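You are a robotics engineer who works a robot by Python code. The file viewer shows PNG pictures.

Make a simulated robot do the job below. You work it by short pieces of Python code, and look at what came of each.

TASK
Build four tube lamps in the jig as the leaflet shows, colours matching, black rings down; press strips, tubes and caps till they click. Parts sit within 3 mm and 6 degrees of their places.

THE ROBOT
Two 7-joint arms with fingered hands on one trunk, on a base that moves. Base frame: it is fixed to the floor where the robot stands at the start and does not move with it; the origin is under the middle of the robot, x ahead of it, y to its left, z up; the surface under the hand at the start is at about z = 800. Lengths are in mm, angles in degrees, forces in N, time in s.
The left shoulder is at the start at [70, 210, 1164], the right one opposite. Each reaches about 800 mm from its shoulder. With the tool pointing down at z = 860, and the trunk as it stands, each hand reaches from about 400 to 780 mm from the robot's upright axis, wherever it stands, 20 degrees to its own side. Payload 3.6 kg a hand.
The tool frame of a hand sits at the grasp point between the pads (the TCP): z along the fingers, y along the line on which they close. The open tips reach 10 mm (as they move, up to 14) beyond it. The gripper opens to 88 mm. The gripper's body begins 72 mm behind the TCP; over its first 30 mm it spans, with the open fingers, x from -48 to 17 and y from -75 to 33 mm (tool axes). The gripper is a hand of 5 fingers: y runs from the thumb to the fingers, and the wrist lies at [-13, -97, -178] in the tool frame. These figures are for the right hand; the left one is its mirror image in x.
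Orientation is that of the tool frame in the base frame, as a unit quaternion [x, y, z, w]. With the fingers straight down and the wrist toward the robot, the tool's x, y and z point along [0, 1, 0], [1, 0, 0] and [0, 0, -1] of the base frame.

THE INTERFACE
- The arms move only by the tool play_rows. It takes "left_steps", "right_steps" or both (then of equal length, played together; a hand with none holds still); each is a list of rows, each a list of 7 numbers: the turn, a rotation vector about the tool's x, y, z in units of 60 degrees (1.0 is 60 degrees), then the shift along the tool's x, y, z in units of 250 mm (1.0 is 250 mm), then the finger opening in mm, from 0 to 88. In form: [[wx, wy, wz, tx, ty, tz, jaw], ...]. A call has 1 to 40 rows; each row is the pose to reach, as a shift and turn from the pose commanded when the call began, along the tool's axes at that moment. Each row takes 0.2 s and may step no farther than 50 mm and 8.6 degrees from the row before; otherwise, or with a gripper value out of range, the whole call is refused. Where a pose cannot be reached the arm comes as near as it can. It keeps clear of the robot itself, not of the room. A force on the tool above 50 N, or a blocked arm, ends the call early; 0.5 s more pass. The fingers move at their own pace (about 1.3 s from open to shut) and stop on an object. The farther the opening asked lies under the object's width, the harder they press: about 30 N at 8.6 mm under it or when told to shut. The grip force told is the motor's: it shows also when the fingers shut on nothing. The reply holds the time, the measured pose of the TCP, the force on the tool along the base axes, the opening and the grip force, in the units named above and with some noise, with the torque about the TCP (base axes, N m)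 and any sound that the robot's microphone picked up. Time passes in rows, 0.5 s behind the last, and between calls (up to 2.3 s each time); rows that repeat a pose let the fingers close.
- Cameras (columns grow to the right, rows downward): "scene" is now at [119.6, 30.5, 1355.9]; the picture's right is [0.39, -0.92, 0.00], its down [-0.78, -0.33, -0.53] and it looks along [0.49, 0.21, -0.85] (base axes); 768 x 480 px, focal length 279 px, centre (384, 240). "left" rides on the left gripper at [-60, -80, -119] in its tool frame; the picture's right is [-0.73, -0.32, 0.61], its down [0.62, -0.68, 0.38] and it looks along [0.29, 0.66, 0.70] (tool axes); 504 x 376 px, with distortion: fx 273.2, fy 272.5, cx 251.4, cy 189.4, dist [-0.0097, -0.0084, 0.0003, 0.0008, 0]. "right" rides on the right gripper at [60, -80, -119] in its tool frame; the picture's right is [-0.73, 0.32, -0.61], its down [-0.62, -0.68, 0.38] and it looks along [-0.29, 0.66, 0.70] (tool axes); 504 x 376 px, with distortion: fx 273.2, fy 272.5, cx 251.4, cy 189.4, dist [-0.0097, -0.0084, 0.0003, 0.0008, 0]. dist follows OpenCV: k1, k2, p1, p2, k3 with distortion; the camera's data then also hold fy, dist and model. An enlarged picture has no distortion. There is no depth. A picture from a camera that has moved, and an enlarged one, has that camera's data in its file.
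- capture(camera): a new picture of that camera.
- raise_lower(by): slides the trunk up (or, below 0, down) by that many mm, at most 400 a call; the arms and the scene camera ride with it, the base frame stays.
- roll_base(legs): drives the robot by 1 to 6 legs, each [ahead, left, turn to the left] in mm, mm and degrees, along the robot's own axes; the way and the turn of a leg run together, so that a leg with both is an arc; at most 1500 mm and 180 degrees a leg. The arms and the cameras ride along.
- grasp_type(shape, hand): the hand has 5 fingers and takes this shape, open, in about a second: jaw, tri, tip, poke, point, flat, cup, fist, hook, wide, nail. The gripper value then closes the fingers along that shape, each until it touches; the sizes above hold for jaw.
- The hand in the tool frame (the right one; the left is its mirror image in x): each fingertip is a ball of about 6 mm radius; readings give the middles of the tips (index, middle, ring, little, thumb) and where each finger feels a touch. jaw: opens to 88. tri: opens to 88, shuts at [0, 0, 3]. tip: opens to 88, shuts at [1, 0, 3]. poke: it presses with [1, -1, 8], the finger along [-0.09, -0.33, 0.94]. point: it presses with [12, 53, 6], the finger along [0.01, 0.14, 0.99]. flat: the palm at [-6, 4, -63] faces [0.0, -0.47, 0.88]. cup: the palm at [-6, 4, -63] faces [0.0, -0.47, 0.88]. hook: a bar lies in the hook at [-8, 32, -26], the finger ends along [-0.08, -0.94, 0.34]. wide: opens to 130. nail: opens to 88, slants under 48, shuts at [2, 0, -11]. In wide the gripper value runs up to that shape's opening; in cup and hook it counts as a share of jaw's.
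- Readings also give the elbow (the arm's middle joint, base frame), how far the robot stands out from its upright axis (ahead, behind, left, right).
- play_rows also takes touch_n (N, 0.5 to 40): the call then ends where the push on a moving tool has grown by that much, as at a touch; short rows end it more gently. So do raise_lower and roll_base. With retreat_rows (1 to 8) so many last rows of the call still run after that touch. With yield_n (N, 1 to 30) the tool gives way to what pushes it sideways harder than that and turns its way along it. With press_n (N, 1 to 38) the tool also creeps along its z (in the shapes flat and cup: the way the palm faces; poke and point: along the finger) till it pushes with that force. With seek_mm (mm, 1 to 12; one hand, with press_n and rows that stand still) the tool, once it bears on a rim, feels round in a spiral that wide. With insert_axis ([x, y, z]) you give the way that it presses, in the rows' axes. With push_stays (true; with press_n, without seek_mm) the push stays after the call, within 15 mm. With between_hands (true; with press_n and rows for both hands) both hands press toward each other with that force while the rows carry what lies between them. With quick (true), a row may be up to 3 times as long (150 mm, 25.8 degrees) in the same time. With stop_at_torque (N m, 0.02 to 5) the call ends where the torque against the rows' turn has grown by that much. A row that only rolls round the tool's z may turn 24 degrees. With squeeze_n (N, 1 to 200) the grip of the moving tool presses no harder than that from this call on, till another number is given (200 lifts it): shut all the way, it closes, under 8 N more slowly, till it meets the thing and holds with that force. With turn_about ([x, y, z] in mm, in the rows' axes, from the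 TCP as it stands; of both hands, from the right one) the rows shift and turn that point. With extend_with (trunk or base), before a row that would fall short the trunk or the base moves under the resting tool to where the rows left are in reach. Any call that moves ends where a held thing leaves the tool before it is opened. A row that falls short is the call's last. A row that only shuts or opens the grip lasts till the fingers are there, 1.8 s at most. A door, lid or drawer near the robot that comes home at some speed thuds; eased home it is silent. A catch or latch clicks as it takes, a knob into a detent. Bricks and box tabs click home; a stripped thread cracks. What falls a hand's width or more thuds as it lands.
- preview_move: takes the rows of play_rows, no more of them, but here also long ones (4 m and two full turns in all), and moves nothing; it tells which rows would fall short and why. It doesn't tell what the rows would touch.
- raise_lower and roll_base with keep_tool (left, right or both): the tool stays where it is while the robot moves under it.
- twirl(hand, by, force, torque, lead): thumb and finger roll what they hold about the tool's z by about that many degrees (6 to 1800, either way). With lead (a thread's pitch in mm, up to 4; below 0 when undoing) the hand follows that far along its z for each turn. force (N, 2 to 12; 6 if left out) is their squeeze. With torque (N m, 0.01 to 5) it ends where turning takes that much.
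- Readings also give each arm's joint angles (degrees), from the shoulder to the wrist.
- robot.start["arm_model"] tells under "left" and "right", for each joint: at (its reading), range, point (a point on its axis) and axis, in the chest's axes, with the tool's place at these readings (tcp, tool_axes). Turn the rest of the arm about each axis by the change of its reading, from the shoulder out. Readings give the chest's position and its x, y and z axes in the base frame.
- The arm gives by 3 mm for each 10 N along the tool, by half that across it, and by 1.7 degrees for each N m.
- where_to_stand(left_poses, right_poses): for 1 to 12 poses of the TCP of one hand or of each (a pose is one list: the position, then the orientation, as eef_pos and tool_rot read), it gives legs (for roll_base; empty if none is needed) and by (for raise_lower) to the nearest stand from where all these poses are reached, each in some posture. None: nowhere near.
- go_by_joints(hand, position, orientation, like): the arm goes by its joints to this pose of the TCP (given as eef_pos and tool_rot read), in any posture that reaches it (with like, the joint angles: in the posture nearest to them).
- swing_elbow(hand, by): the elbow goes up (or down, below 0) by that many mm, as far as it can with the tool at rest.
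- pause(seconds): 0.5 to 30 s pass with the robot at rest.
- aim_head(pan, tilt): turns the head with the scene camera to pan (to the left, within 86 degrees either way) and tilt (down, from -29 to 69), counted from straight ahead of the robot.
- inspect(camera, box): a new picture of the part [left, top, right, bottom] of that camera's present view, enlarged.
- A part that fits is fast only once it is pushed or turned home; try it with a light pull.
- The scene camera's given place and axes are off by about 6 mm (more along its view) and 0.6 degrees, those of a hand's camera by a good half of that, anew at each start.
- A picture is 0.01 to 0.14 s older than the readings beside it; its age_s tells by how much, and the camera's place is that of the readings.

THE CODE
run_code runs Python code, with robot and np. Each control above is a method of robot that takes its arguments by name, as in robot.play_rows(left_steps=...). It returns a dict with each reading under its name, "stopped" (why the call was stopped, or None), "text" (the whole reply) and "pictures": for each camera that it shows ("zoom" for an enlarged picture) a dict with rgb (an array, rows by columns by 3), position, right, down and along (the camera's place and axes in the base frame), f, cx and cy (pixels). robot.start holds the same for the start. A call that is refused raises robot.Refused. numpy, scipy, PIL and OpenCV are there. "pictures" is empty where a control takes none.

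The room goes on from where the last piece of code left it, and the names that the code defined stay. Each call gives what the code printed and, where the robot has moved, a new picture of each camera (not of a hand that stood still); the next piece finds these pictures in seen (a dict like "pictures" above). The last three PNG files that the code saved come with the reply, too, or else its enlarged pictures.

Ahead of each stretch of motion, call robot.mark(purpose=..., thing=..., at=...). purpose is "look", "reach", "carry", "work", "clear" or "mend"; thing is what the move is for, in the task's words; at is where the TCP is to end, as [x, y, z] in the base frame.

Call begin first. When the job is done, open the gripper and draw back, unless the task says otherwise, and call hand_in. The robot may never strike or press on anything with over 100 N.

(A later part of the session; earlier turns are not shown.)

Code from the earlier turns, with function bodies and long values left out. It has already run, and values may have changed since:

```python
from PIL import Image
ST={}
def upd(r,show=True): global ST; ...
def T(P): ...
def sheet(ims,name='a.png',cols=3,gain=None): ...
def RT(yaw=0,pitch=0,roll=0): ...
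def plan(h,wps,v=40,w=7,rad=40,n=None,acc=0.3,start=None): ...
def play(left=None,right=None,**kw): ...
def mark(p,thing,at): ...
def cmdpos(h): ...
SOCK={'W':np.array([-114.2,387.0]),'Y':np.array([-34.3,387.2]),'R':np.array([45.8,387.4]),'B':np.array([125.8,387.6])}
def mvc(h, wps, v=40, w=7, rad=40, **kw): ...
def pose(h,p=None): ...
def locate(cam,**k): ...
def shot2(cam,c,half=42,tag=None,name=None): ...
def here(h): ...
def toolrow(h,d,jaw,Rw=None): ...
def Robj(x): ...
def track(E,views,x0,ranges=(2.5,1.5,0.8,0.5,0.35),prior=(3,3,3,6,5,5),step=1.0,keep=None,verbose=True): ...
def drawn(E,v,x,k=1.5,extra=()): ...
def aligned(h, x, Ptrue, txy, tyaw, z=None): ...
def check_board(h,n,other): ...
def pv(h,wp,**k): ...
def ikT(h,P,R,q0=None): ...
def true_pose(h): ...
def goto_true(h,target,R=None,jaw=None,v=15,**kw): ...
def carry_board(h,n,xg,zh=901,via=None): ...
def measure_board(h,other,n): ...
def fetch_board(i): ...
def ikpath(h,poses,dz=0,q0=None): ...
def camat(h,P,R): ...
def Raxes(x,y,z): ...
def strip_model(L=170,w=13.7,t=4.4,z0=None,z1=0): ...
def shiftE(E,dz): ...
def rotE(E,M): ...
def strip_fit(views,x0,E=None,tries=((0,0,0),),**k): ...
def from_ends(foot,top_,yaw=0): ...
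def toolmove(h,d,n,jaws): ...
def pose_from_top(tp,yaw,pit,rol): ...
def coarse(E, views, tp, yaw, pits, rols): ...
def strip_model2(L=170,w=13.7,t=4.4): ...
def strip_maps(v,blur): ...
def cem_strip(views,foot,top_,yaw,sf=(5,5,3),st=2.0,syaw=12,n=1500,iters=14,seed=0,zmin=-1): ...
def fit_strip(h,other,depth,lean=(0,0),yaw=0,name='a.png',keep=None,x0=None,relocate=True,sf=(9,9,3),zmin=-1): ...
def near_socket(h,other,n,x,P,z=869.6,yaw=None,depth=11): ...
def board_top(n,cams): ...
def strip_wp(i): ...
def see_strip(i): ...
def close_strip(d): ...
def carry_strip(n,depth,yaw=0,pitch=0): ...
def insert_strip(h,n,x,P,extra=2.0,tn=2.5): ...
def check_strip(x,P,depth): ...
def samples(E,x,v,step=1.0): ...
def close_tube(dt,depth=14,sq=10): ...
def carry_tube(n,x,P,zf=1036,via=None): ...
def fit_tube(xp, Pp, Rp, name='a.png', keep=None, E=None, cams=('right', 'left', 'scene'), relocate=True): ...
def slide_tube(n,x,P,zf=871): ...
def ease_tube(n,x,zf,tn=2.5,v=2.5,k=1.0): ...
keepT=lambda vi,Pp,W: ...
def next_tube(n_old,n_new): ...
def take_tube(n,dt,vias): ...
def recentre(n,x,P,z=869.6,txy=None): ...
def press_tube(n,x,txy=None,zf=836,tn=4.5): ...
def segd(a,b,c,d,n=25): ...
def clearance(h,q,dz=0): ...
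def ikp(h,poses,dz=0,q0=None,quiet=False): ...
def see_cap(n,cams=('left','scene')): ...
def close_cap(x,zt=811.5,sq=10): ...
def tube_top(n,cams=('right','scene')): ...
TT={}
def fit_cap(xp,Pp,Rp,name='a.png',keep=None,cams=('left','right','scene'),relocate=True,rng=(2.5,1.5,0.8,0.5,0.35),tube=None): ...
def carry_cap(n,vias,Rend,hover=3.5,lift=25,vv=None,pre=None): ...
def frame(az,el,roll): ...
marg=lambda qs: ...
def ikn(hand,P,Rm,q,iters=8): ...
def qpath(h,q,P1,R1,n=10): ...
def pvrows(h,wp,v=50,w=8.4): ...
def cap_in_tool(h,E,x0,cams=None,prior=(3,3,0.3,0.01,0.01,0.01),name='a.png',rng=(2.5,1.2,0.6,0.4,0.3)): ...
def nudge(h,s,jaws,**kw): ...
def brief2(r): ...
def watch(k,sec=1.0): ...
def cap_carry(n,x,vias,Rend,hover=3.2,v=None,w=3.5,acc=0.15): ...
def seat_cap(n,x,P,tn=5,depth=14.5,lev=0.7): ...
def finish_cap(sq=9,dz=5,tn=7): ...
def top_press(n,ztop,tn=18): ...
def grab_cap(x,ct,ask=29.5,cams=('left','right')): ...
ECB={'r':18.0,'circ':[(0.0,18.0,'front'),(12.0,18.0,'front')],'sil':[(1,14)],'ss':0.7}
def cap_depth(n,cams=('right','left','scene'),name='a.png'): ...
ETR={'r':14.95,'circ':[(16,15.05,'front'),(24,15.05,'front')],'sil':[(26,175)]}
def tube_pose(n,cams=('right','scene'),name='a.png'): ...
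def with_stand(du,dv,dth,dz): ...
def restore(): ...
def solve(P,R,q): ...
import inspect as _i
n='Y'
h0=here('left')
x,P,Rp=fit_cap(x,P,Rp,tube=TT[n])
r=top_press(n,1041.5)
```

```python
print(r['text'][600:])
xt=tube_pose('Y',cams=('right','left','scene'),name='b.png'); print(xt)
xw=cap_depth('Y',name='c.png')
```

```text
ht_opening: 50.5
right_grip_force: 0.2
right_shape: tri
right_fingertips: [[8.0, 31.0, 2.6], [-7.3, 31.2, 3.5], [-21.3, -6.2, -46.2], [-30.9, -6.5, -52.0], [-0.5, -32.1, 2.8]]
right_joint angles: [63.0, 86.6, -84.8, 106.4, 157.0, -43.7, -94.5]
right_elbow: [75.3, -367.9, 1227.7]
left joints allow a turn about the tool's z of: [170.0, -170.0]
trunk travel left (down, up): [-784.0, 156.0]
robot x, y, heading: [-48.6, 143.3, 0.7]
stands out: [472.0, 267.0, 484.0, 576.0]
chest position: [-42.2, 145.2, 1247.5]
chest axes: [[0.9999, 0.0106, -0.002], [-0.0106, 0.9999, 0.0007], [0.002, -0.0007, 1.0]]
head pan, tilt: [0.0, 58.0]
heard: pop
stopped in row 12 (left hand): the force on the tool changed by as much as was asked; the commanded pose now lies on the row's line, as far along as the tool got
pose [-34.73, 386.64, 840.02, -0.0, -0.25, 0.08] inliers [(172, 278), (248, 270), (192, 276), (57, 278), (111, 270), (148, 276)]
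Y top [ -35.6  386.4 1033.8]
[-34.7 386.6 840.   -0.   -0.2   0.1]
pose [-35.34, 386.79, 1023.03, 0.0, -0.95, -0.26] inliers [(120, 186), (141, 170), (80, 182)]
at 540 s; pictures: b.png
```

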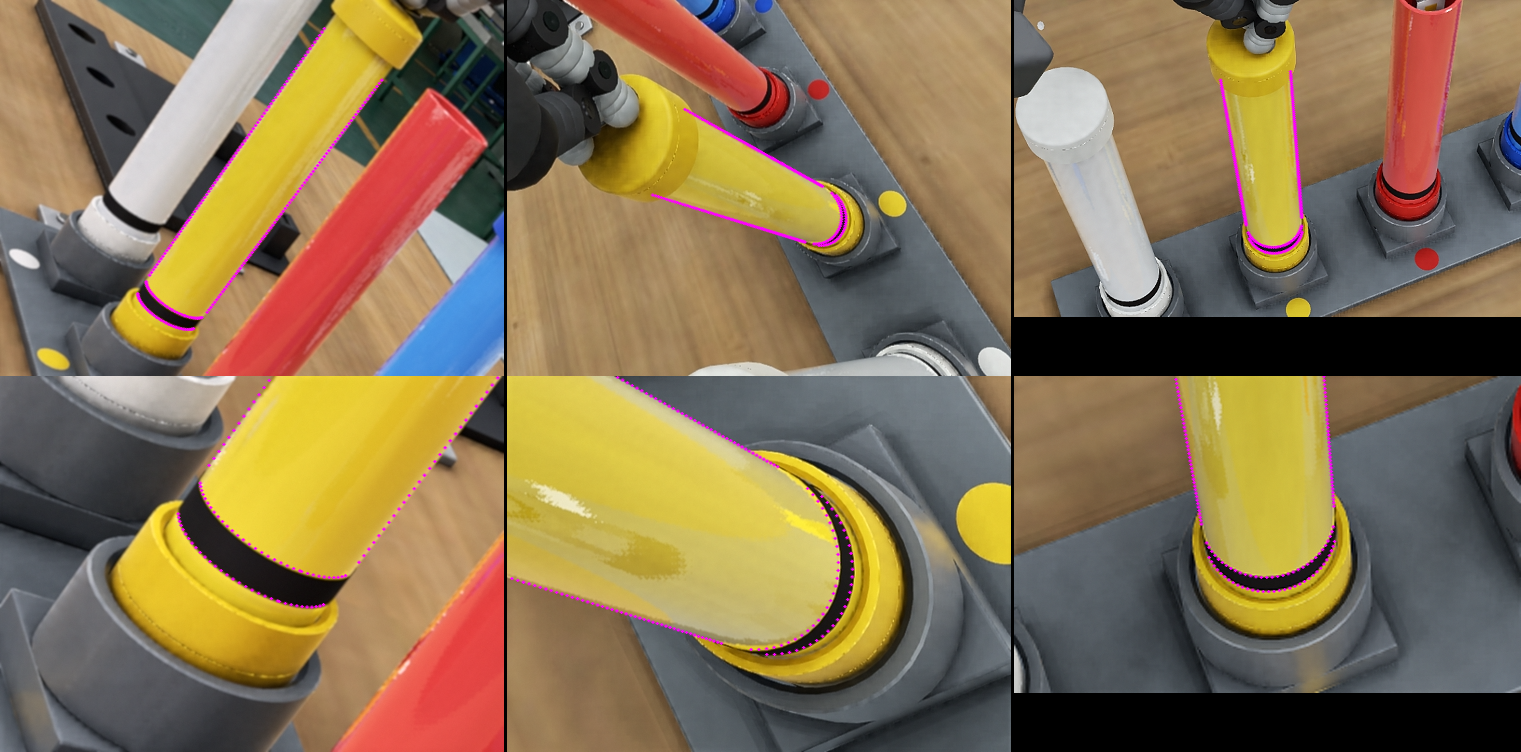

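```python
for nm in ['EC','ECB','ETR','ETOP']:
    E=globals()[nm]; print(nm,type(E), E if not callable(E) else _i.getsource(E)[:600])
im=Image.open('c.png'); print(im.size); im.resize((1500,int(im.size[1]*1500/im.size[0]))).save('a.png')
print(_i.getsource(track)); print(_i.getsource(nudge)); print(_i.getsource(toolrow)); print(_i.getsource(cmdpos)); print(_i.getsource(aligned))
```

```text
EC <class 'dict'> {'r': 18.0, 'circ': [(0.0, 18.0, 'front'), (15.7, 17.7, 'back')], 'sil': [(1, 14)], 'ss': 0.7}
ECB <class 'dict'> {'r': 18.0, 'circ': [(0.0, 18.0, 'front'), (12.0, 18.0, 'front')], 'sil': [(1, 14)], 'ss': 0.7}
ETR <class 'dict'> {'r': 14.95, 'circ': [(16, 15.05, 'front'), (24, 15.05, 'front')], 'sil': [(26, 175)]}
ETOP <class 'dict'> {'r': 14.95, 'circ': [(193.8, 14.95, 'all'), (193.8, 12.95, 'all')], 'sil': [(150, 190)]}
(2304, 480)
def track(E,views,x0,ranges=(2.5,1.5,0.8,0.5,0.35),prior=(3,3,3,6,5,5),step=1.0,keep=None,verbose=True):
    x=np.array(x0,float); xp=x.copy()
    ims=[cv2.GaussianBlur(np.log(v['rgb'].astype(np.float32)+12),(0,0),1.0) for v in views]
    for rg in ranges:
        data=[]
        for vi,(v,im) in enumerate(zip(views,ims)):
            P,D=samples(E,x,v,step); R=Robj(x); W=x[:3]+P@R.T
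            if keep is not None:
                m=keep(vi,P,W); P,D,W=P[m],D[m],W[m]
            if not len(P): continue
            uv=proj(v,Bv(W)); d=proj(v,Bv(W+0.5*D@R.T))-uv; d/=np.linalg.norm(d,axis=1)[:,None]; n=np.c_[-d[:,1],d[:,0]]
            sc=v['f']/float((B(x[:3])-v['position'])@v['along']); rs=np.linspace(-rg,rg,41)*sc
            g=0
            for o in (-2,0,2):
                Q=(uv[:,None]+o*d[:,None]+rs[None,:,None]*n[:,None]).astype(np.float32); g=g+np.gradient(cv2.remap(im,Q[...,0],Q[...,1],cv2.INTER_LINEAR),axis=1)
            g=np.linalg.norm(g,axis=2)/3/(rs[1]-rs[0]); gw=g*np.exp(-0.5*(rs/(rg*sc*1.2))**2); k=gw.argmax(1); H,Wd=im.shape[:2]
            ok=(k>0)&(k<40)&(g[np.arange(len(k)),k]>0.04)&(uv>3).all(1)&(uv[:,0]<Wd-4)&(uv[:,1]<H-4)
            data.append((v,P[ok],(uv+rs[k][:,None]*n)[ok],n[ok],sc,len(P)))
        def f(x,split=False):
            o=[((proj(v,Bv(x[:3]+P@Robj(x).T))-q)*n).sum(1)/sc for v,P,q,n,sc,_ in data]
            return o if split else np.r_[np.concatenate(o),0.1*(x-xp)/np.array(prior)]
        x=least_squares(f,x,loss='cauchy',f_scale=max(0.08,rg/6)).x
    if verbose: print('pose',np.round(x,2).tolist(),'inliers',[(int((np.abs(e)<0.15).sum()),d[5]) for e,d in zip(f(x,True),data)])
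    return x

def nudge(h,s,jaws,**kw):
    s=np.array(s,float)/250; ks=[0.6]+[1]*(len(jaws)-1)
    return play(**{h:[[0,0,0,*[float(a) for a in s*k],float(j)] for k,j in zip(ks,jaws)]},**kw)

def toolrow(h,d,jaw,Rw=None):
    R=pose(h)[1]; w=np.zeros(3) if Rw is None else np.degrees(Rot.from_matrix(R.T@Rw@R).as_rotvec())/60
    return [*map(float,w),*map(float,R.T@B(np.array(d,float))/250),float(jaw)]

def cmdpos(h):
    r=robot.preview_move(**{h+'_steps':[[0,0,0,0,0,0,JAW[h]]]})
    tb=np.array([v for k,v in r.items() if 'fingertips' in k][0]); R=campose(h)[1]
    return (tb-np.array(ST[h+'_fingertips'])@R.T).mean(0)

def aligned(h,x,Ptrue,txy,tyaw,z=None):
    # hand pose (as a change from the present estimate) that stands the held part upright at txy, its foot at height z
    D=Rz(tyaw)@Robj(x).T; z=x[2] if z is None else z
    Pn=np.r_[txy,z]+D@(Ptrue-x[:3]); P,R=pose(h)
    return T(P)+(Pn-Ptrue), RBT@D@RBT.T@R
at 540 s; pictures: a.png
```

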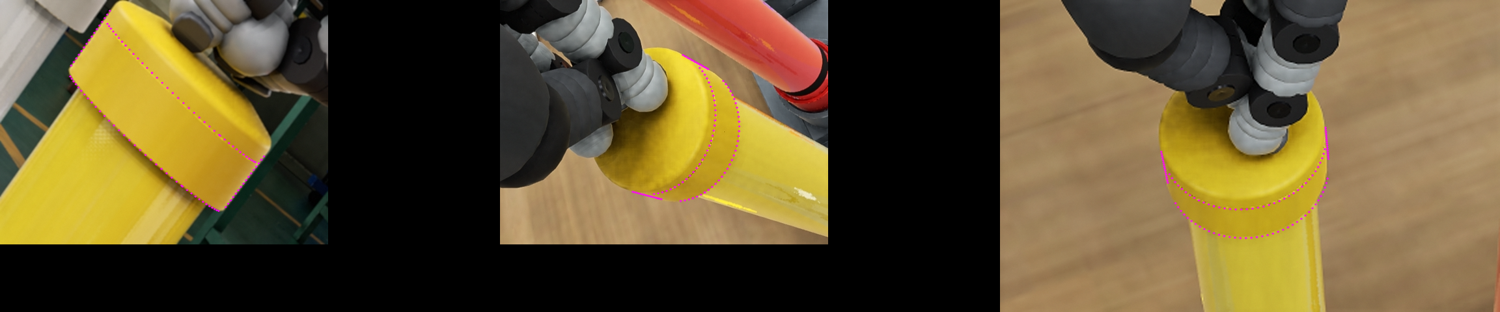

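```python
ref0=[shot2('right',np.r_[SOCK['Y'][:2],850],24),shot2('right',np.r_[SOCK['Y'][:2],1025],18)]
for k in 'WB':
    xk=cap_depth(k,cams=('right','scene'),name='c.png') if k=='B' else cap_depth(k,cams=('scene','right'),name='c.png')
off=cmdpos('left'); c=T(cmdpos('left')); print(c,here('left'),true_pose('left'))
off=here('left')-true_pose('left'); Rg=RT(-85.1)
g=np.r_[xw[:2],1034.2]-T(Rg@[0,0.3,0])+off; print(g)
mark('work','yellow cap',g)
h0=here('left')
rows=plan('left',[(h0+[0,0,4],None,8),(np.r_[g[:2],h0[2]+4],Rg,45),(g,Rg,45)],v=[3,3,5],w=1,rad=1,start=(cmdpos('left'),pose('left')[1]))
rows=rows[:-1]+[rows[-1]]; print(len(rows),[round(r_[6]) for r_ in rows],[round(r_[5]*250,1) for r_ in rows])
```

```text
pose [-114.86, 387.09, 1022.03, 0.0, 0.03, 0.04] inliers [(102, 182), (115, 188)]
pose [124.55, 387.03, 1023.41, -0.0, -0.09, -0.01] inliers [(91, 184), (163, 184)]
[ -35.4  387.9 1050.4] [ -35.4  387.9 1050.4] [ -34.9  386.7 1051.5]
[ -36.1  388.  1033.1]
11 [2, 7, 16, 29, 43, 45, 45, 45, 45, 45, 45] [-1.0, -3.4, -4.0, -4.0, -4.0, 0.1, 5.1, 9.9, 13.8, 16.3, 17.2]
at 540 s; pictures: scene, c.png
```

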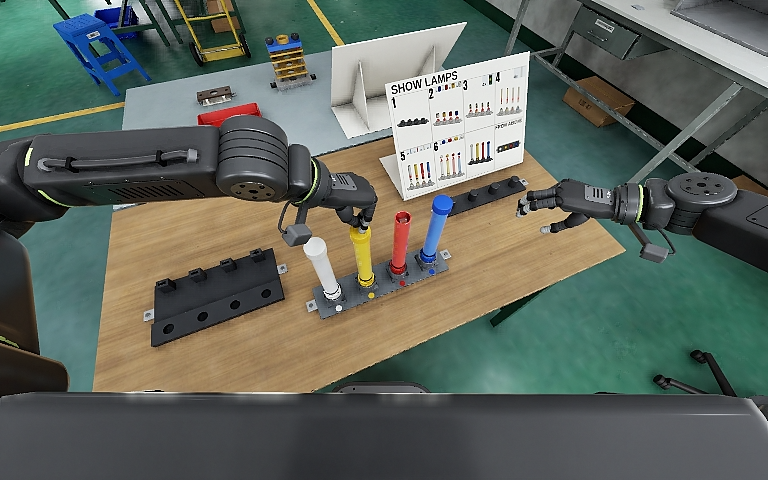

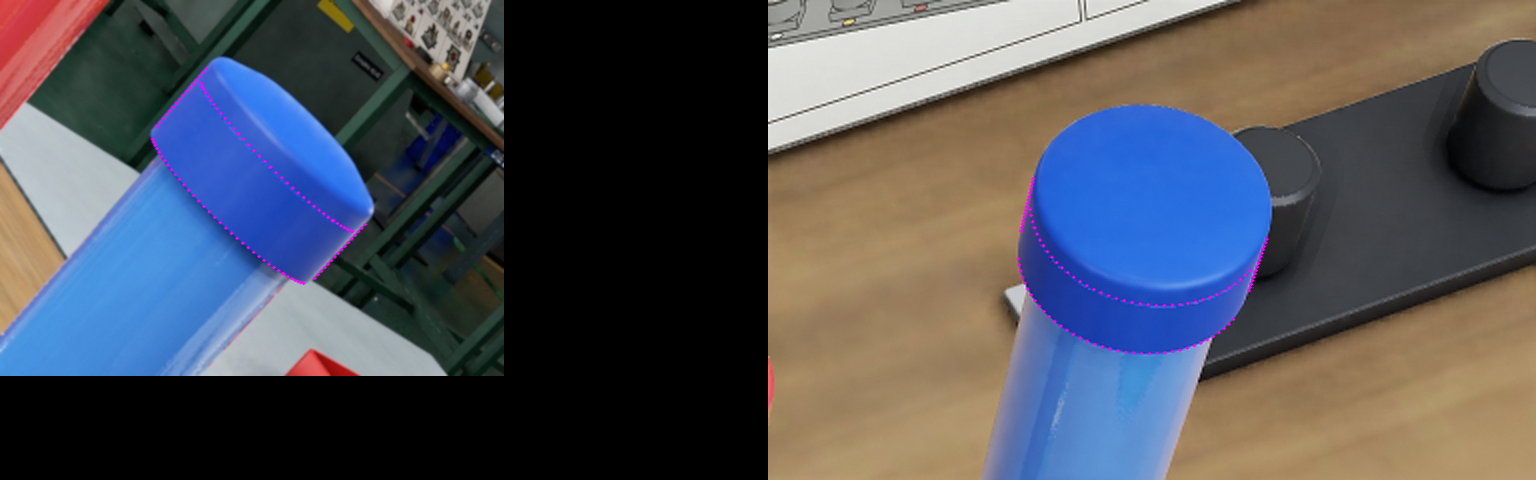

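```python
g=np.array([-35.1,387.4,1033.8]); mark('work','yellow cap',g)
rows=plan('left',[(h0+[0,0,4],None,10),(np.r_[g[:2],h0[2]+4],Rg,45),(g,Rg,45)],v=[3,3,4],w=1,rad=1,start=(cmdpos('left'),pose('left')[1]))
rows=rows+[rows[-1][:6]+[40],rows[-1][:6]+[29.0]]
r=play(left=rows,squeeze_n=7); print(ST['left_fingertips'],r.get('left_touch'),r.get('heard'))
assert sum(t is not None for t in r['left_touch'])==3
r=play(left=[toolrow('left',[0,0,s],29.0) for s in (1,2.2,3.4,4.5,4.5,4.5)]); print(r.get('heard'),r.get('left_mean force'))
locate('left'); locate('right',verbose=False)
now=[shot2('right',np.r_[SOCK['Y'][:2],850],24),shot2('right',np.r_[SOCK['Y'][:2],1025],18)]
s=SOCK['Y'][:2]; v1=[shot2(k,np.r_[s,935],{'right':62,'left':95,'scene':38}[k]) for k in ('right','scene')]
xt=track(ETR,v1+now[:1],np.r_[s,841.8,0,0,0],ranges=(3.5,2.5,1.5,0.8,0.5,0.35),step=1.0,prior=(2,2,4,0.01,1,1))
xc=track(ECB,[now[1],shot2('scene',np.r_[s,1029],20)],np.r_[s,1026,0,0,0],ranges=(3.5,2.5,1.5,0.8,0.5,0.35),step=0.7,prior=(2,2,4,0.01,1,1))
sheet([ref0[0]['rgb'],now[0]['rgb'],drawn(ETR,now[0],xt,k=1),ref0[1]['rgb'],now[1]['rgb'],drawn(ECB,now[1],xc,k=1)],'a.png',cols=3)
```

```text
left: uvz [ -36.1  386.9 1034.1] ypr [-85.14, -0.04, 0.05] F [0.2 0.1 0. ] M [-0.02, -0.0, -0.02] open 30.4 grip 5.6 q [82.0, 48.0, -89.0, 133.0, 66.0, -56.0, 28.0] elbow [-421.2  454.  1216.3]
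t 544.6 stopped None chest [-149.8   19.2 1247.7] {'left_mean force': [0.05, -0.18, 0.04], 'left_touch': [[-5.5, 18.2, 3.2], [4.4, 18.0, 3.2], None, None, [0.6, -16.7, 1.7]], 'right_mean force': [0.07, -0.13, -0.16], "left joints allow a turn about the tool's z of": [170.0, -160.0]} 
[[-7.6, 20.7, 2.5], [6.8, 21.3, 3.1], [20.8, -5.0, -50.8], [29.4, -7.3, -56.6], [-0.2, -20.6, 2.9]] [[-5.5, 18.2, 3.2], [4.4, 18.0, 3.2], None, None, [0.6, -16.7, 1.7]] None
left: uvz [ -35.1  387.3 1037.6] ypr [-85.15, -0.08, 0.02] F [-0.1  0.5  0. ] M [0.03, -0.0, 0.02] open 31.3 grip 7.0 q [82.0, 48.0, -88.0, 133.0, 67.0, -57.0, 28.0] elbow [-420.3  454.6 1217.8]
t 546.0 stopped None chest [-149.8   19.2 1247.7] {'left_mean force': [-0.46, -0.4, -0.15], 'left_touch': [[-6.0, 17.7, 3.3], [5.3, 17.6, 3.1], None, None, [-0.2, -16.9, 1.4]], 'right_mean force': [0.48, -0.2, 0.43], "left joints allow a turn about the tool's z of": [170.0, -170.0]} 
None [-0.46, -0.4, -0.15]
left true [ -35.8  386.6 1038. ] [-85.15, -0.11, 0.03] n 85 rms 0.62 | reading [ -35.2  387.3 1037.5] cam [ -34.8  387.6 1037.9] cmd [ -34.5  386.6 1037.5]
pose [-34.98, 386.77, 844.53, -0.0, 0.12, 0.12] inliers [(172, 278), (242, 276), (71, 278)]
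pose [-34.67, 387.24, 1027.45, 0.0, 0.95, -0.87] inliers [(59, 186), (127, 184)]
at 546 s; pictures: scene, left, a.png
```

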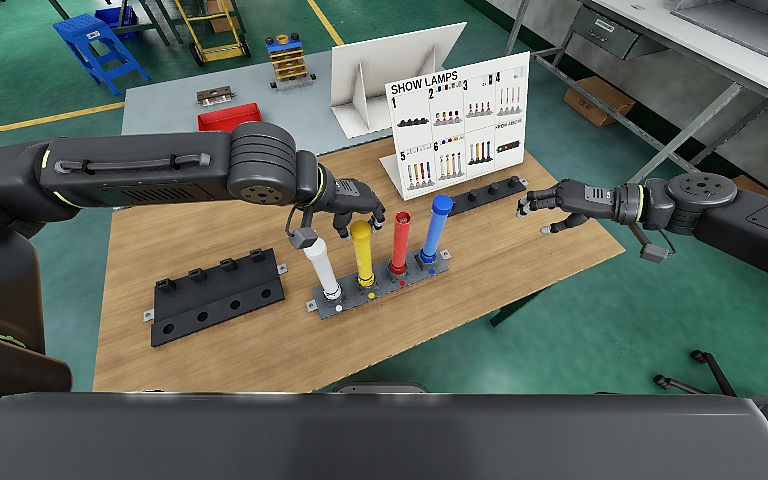

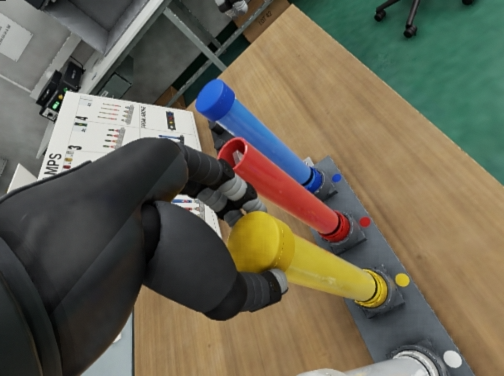

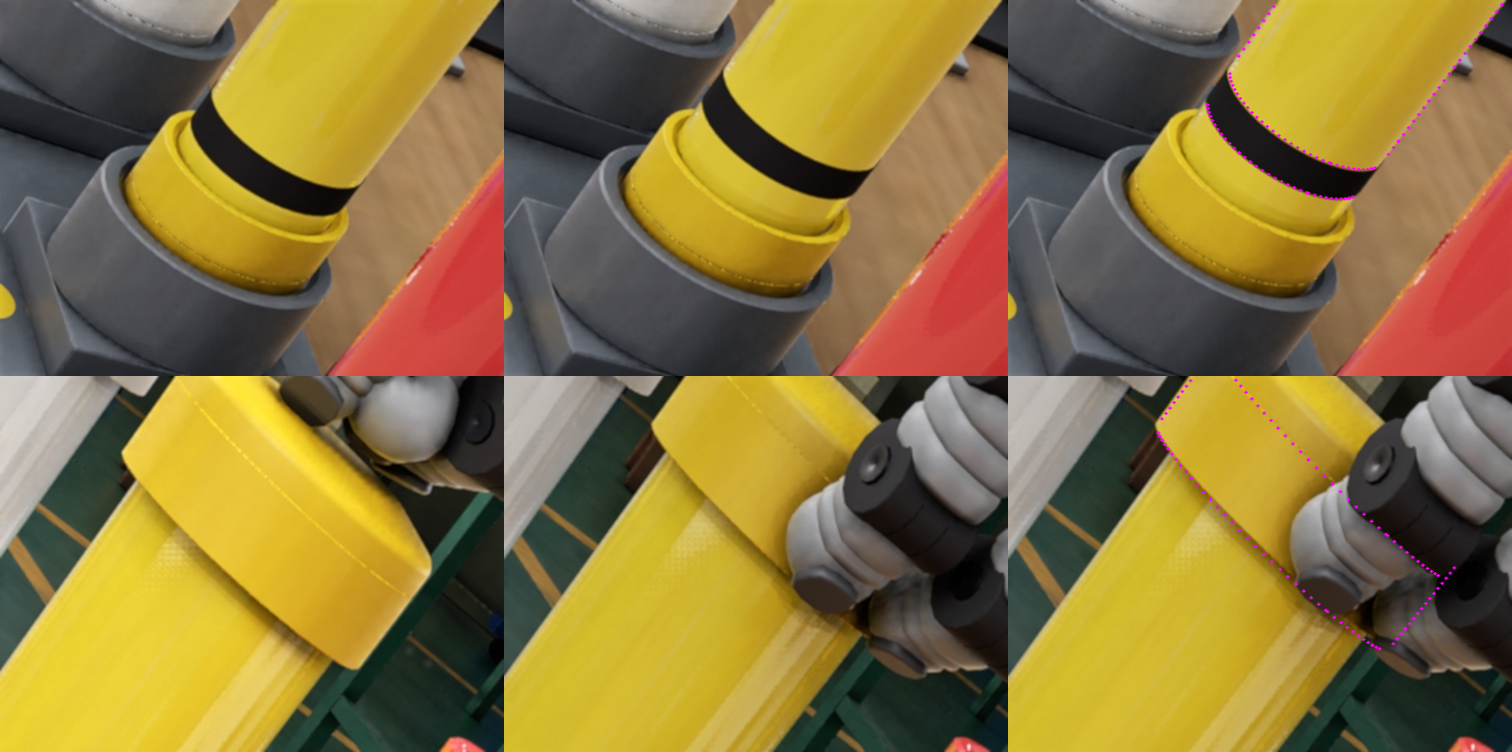

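```python
c=here('left'); mark('mend','yellow tube',c+[0,0,9.5])
r=play(left=[toolrow('left',[0,0,s],29.0) for s in (1.5,4,6.5,8.5,9.5,9.5)]); print(r.get('heard'),r.get('left_touch'))
def ytube(z0,name='a.png'):
    locate('left'); locate('right',verbose=False); s=SOCK['Y'][:2]; cams=('right','left','scene')
    v1=[shot2(k,np.r_[s,935],{'right':62,'left':95,'scene':38}[k]) for k in cams]; v2=[shot2(k,np.r_[s,858],{'right':24,'left':30,'scene':16}[k]) for k in cams]
    xt=track(ETR,v1+v2,np.r_[s,z0,0,0,0],ranges=(3,2,1.5,0.8,0.5,0.35),step=1.0,prior=(2,2,3,0.01,1,1))
    sheet([drawn(ETR,v,xt,k=0.66 if v['cam']=='scene' else 1) for v in v1+v2],name,cols=3); return xt
xt=ytube(854)
```

```text
left: uvz [ -34.9  386.2 1046.5] ypr [-85.14, -0.08, 0.04] F [-0.4  0.5 -0.3] M [-0.05, 0.01, -0.03] open 31.3 grip 6.8 q [83.0, 47.0, -88.0, 133.0, 68.0, -58.0, 28.0] elbow [-418.9  451.5 1221.7]
t 547.4 stopped None chest [-149.7   19.3 1247.7] {'left_touch': [[-5.9, 18.1, 3.3], [4.9, 17.9, 3.3], None, None, [0.0, -17.2, 1.9]], "left joints allow a turn about the tool's z of": [170.0, -170.0]} 
None [[-5.9, 18.1, 3.3], [4.9, 17.9, 3.3], None, None, [0.0, -17.2, 1.9]]
left true [ -35.3  386.2 1047.1] [-85.14, -0.13, 0.05] n 89 rms 0.56 | reading [ -35.1  385.8 1046.5] cam [ -34.5  387.5 1046.7] cmd [ -34.3  387.  1047. ]
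pose [-34.86, 384.48, 853.74, -0.0, 0.23, -0.42] inliers [(176, 278), (230, 270), (184, 276), (50, 278), (124, 270), (124, 276)]
at 547 s; pictures: scene, left, a.png
```

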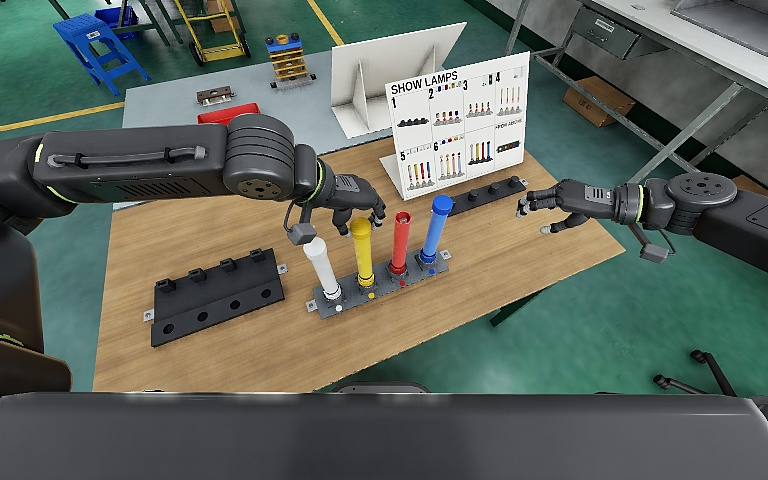

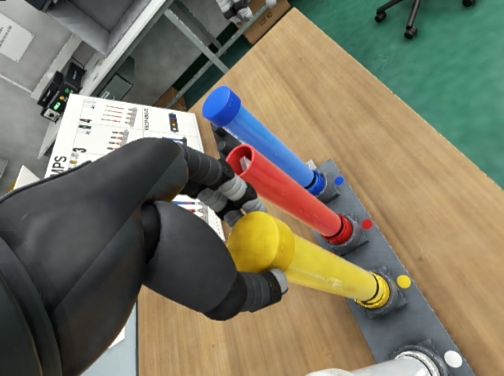

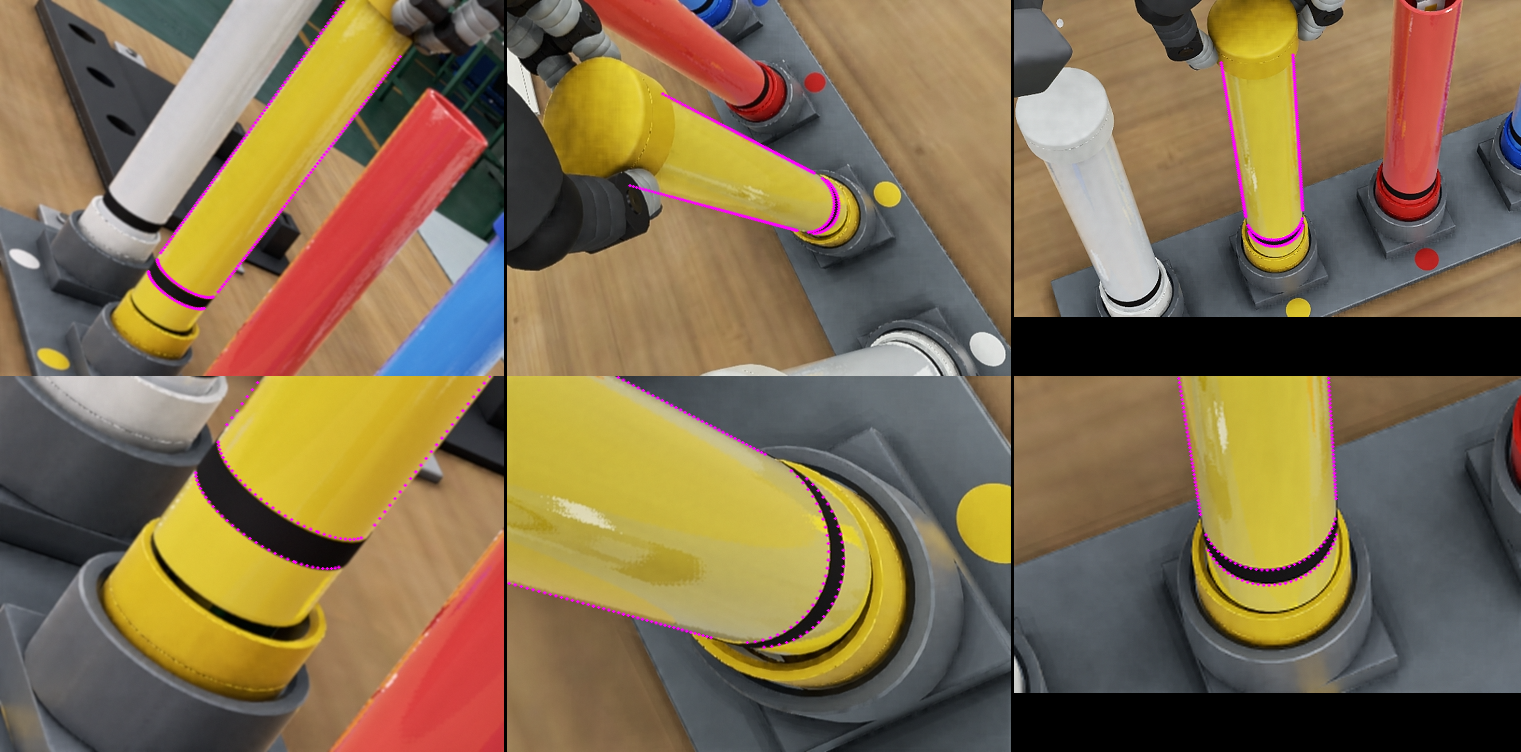

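```python
c=here('left'); d=np.r_[np.array([-34.8,386.6])-xt[:2],0]; print(d)
mark('mend','yellow tube',c+d+[0,0,839.8-xt[2]])
r=mvc('left',[(c+d,),(c+d+[0,0,836-xt[2]],)],v=[1.0,2.3],w=1,rad=0.3,touch_n=5,squeeze_n=8)
print(r.get('heard'),ST['left_fingertips'],r.get('left_touch'))
xt=ytube(853.7+here('left')[2]-c[2])
```

```text
[0.1 2.1 0. ]
left: uvz [ -34.9  388.6 1033.4] ypr [-85.12, -0.08, 0.02] F [ 0.2 -0.2  1.9] M [0.01, 0.01, 0.02] open 30.4 grip 5.0 q [81.0, 48.0, -89.0, 132.0, 66.0, -56.0, 28.0] elbow [-421.5  449.9 1213.9]
t 550.9 stopped stopped in row 13 (left hand): the force on the tool changed by as much as was asked; the commanded pose now lies on the row's line, as far along as the tool got chest [-149.8   19.2 1247.7] {'left_touch': [[-6.6, 17.3, 2.8], [4.5, 18.2, 2.8], None, None, [-0.1, -17.0, 2.0]], "left joints allow a turn about the tool's z of": [170.0, -160.0], 'stopped in row 13 (left hand)': "the force on the tool changed by as much as was asked; the commanded pose now lies on the row's line, as far along as the tool got"} 
None [[-8.2, 21.7, 3.3], [6.8, 21.3, 3.1], [20.5, -2.9, -53.5], [30.8, -4.7, -57.1], [0.0, -20.3, 2.6]] [[-6.6, 17.3, 2.8], [4.5, 18.2, 2.8], None, None, [-0.1, -17.0, 2.0]]
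left true [ -35.6  388.1 1032.8] [-85.14, -0.1, 0.02] n 90 rms 0.6 | reading [ -34.9  388.1 1033.6] cam [ -34.6  390.1 1032.9] cmd [ -34.9  389.  1031.3]
pose [-34.75, 386.77, 840.08, -0.0, 0.09, -0.34] inliers [(185, 278), (234, 270), (178, 276), (57, 278), (134, 270), (139, 276)]
at 551 s; pictures: scene, left, a.png
```

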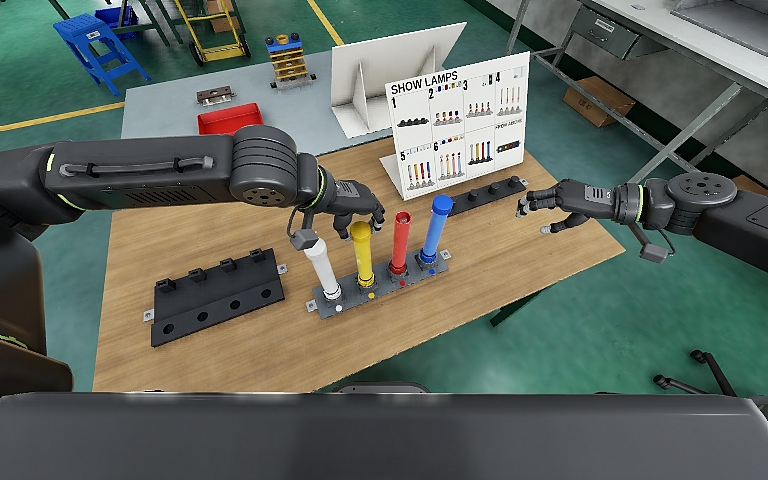

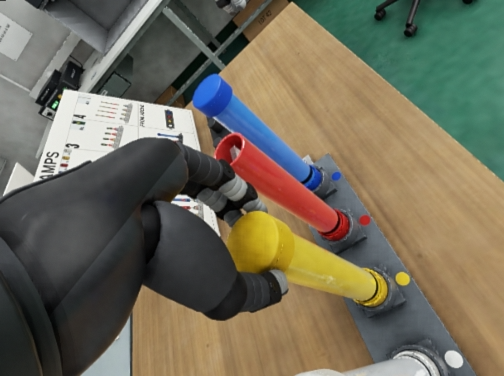

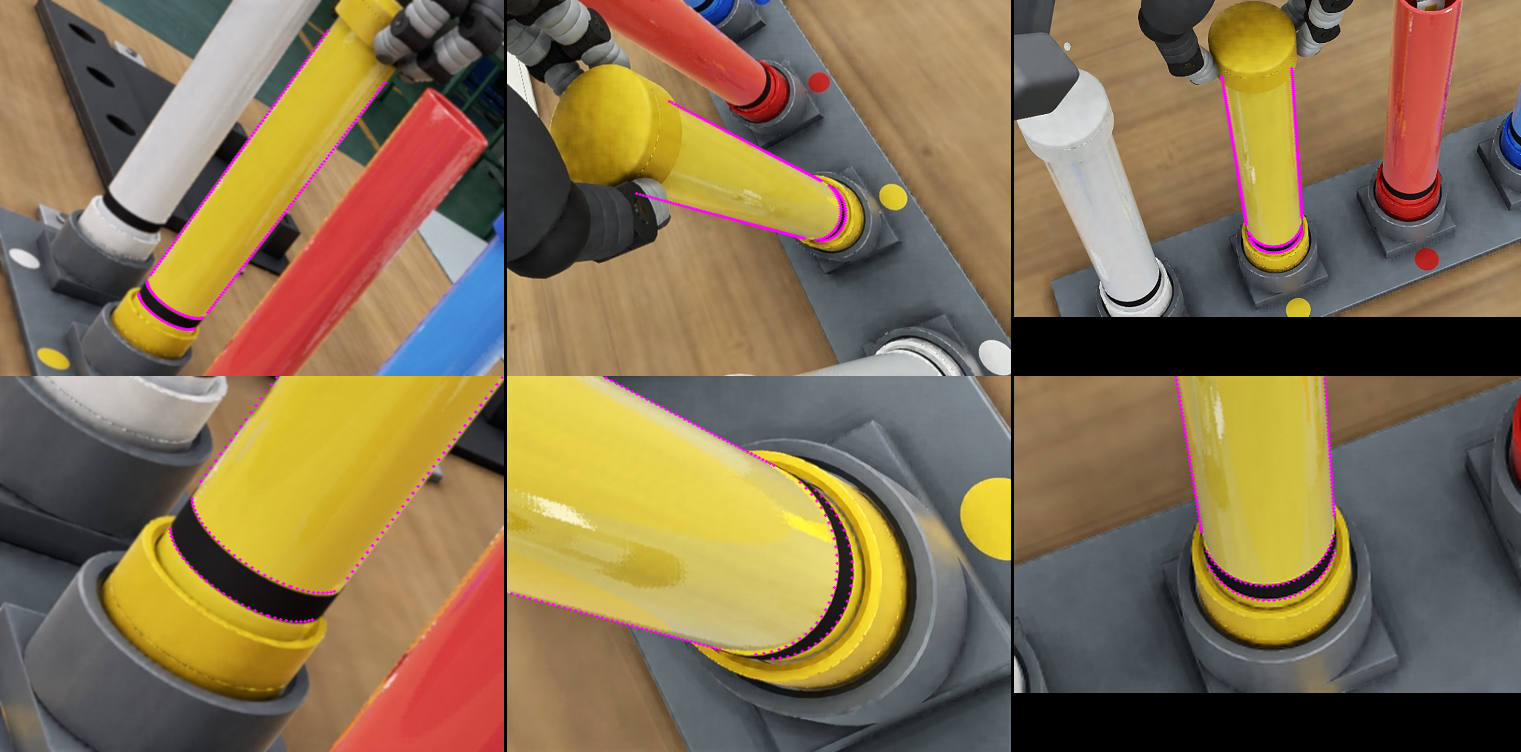

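```python
mark('mend','yellow tube',here('left')+[0,-1,-1])
rows=[toolrow('left',[0,-0.6,0],25.5),toolrow('left',[0,-1.2,0],25.5)]+[toolrow('left',[0,-1.2,-s],25.5) for s in (0.5,1.2,1.9,2.6,3.3,4.0,4.6)]
r=play(left=rows,squeeze_n=12,touch_n=9)
print(r.get('heard'),ST['left_fingertips'],r.get('left_touch'))
xt=ytube(840)
```

```text
left: uvz [ -34.5  388.1 1030.9] ypr [-85.13, 0.02, 0.06] F [-0.4 -0.1  6.8] M [-0.01, 0.0, 0.0] open 29.9 grip 11.2 q [81.0, 47.0, -89.0, 132.0, 66.0, -56.0, 28.0] elbow [-417.9  450.2 1212.3]
t 552.8 stopped None chest [-149.2   18.5 1248. ] {'left_touch': [[-6.7, 17.0, 2.7], [4.7, 17.9, 1.3], None, None, [0.6, -17.0, 2.4]], "left joints allow a turn about the tool's z of": [170.0, -160.0]} 
None [[-7.8, 20.9, 3.0], [6.7, 20.8, 2.2], [20.9, -2.9, -55.3], [30.1, -4.1, -59.6], [-0.5, -20.0, 2.3]] [[-6.7, 17.0, 2.7], [4.7, 17.9, 1.3], None, None, [0.6, -17.0, 2.4]]
left true [ -35.   387.5 1031.3] [-85.13, 0.01, 0.08] n 82 rms 0.66 | reading [ -35.   387.9 1030.9] cam [ -33.1  388.7 1030.8] cmd [ -34.5  388.1 1025.9]
pose [-34.67, 386.79, 840.0, -0.0, 0.24, -0.06] inliers [(178, 278), (232, 270), (181, 276), (51, 278), (130, 270), (139, 276)]
at 553 s; pictures: scene, a.png
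```

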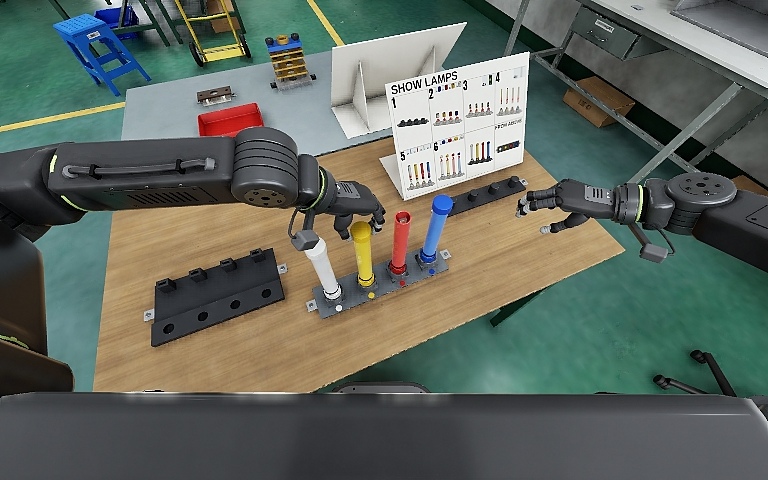

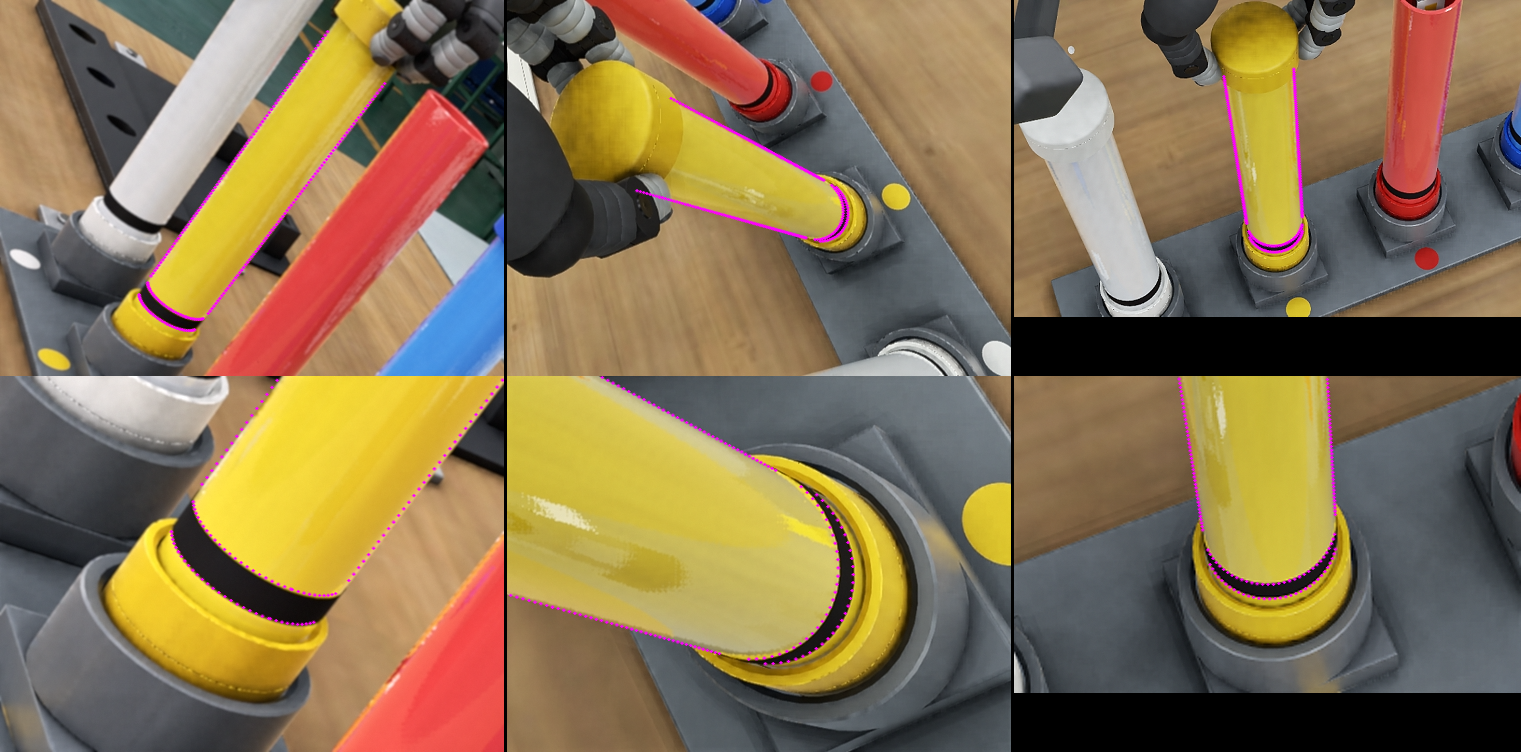

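```python
r=upd(robot.pause(seconds=0.6),False); print(r.get('heard'),r.get('left_mean force'),r['left_wrist_force'],r['left_eef_pos'],r.get('left_touch'))
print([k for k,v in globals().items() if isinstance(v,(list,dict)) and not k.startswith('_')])
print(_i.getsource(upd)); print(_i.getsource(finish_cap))
```

```text
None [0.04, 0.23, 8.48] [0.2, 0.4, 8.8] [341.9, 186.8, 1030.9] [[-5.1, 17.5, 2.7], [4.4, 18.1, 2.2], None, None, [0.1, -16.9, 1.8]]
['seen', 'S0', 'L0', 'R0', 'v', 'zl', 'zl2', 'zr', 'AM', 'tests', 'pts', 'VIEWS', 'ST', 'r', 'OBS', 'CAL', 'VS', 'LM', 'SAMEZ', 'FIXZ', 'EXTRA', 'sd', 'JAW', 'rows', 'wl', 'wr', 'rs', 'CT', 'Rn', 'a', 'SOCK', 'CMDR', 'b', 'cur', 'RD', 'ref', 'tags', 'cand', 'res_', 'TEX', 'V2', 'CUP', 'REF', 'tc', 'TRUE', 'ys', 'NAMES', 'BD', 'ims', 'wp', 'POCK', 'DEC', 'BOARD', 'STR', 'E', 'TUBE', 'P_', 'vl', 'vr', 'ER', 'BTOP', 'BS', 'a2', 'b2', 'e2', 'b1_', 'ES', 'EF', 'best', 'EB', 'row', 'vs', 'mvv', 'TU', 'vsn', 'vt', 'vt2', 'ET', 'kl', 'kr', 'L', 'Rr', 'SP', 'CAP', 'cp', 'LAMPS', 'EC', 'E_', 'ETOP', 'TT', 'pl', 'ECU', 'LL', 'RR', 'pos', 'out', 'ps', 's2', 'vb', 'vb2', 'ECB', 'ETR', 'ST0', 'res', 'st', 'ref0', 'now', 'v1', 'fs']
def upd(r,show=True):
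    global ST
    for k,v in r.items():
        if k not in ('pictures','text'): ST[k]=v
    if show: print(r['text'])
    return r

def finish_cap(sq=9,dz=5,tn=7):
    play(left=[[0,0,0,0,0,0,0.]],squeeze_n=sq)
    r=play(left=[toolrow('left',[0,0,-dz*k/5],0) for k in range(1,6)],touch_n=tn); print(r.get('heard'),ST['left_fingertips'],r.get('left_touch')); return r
at 553 s; pictures: scene
```

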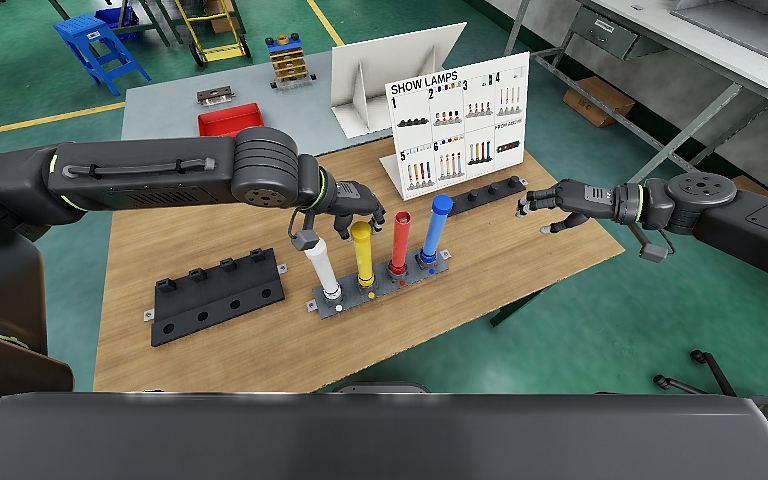

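```python
rows=[toolrow('left',[0,0,0],22.4)]+[toolrow('left',[0,0,-s],22.4) for s in (0.6,1.4,2.2,3.0,3.8,4.4,4.4)]
r=play(left=rows,squeeze_n=20,touch_n=9)
print(r.get('heard'),ST['left_fingertips'],r.get('left_touch'),r['left_wrist_force'])
xt=ytube(840)
```

```text
left: uvz [ -32.8  387.7 1030.6] ypr [-85.17, 0.06, 0.15] F [-0.6 -0.4  4.9] M [0.01, 0.01, -0.03] open 27.8 grip 19.7 q [81.0, 47.0, -88.0, 132.0, 65.0, -56.0, 28.0] elbow [-420.9  453.9 1210.6]
t 555.4 stopped stopped in row 8 (left hand): the force on the tool changed by as much as was asked; the commanded pose now lies on the row's line, as far along as the tool got chest [-150.    19.7 1247.6] {'left_touch': [[-5.8, 16.8, 3.2], [6.0, 17.1, 1.1], None, None, [0.1, -17.6, 2.5]], "left joints allow a turn about the tool's z of": [170.0, -160.0], 'stopped in row 8 (left hand)': "the force on the tool changed by as much as was asked; the commanded pose now lies on the row's line, as far along as the tool got"} 
None [[-8.1, 19.4, 2.3], [8.5, 19.9, 2.9], [20.9, -2.9, -55.3], [30.1, -4.1, -59.6], [-0.5, -20.0, 2.3]] [[-5.8, 16.8, 3.2], [6.0, 17.1, 1.1], None, None, [0.1, -17.6, 2.5]] [-0.6, 0.4, 4.9]
left true [ -33.9  388.1 1031.6] [-85.12, 0.12, 0.19] n 88 rms 0.59 | reading [ -33.   387.5 1030.6] cam [ -32.1  388.2 1030.8] cmd [ -33.4  388.  1028.7]
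pose [-34.51, 386.85, 840.16, -0.0, 0.55, -0.44] inliers [(182, 278), (238, 270), (181, 276), (59, 278), (145, 270), (134, 276)]
at 555 s; pictures: scene, a.png
```

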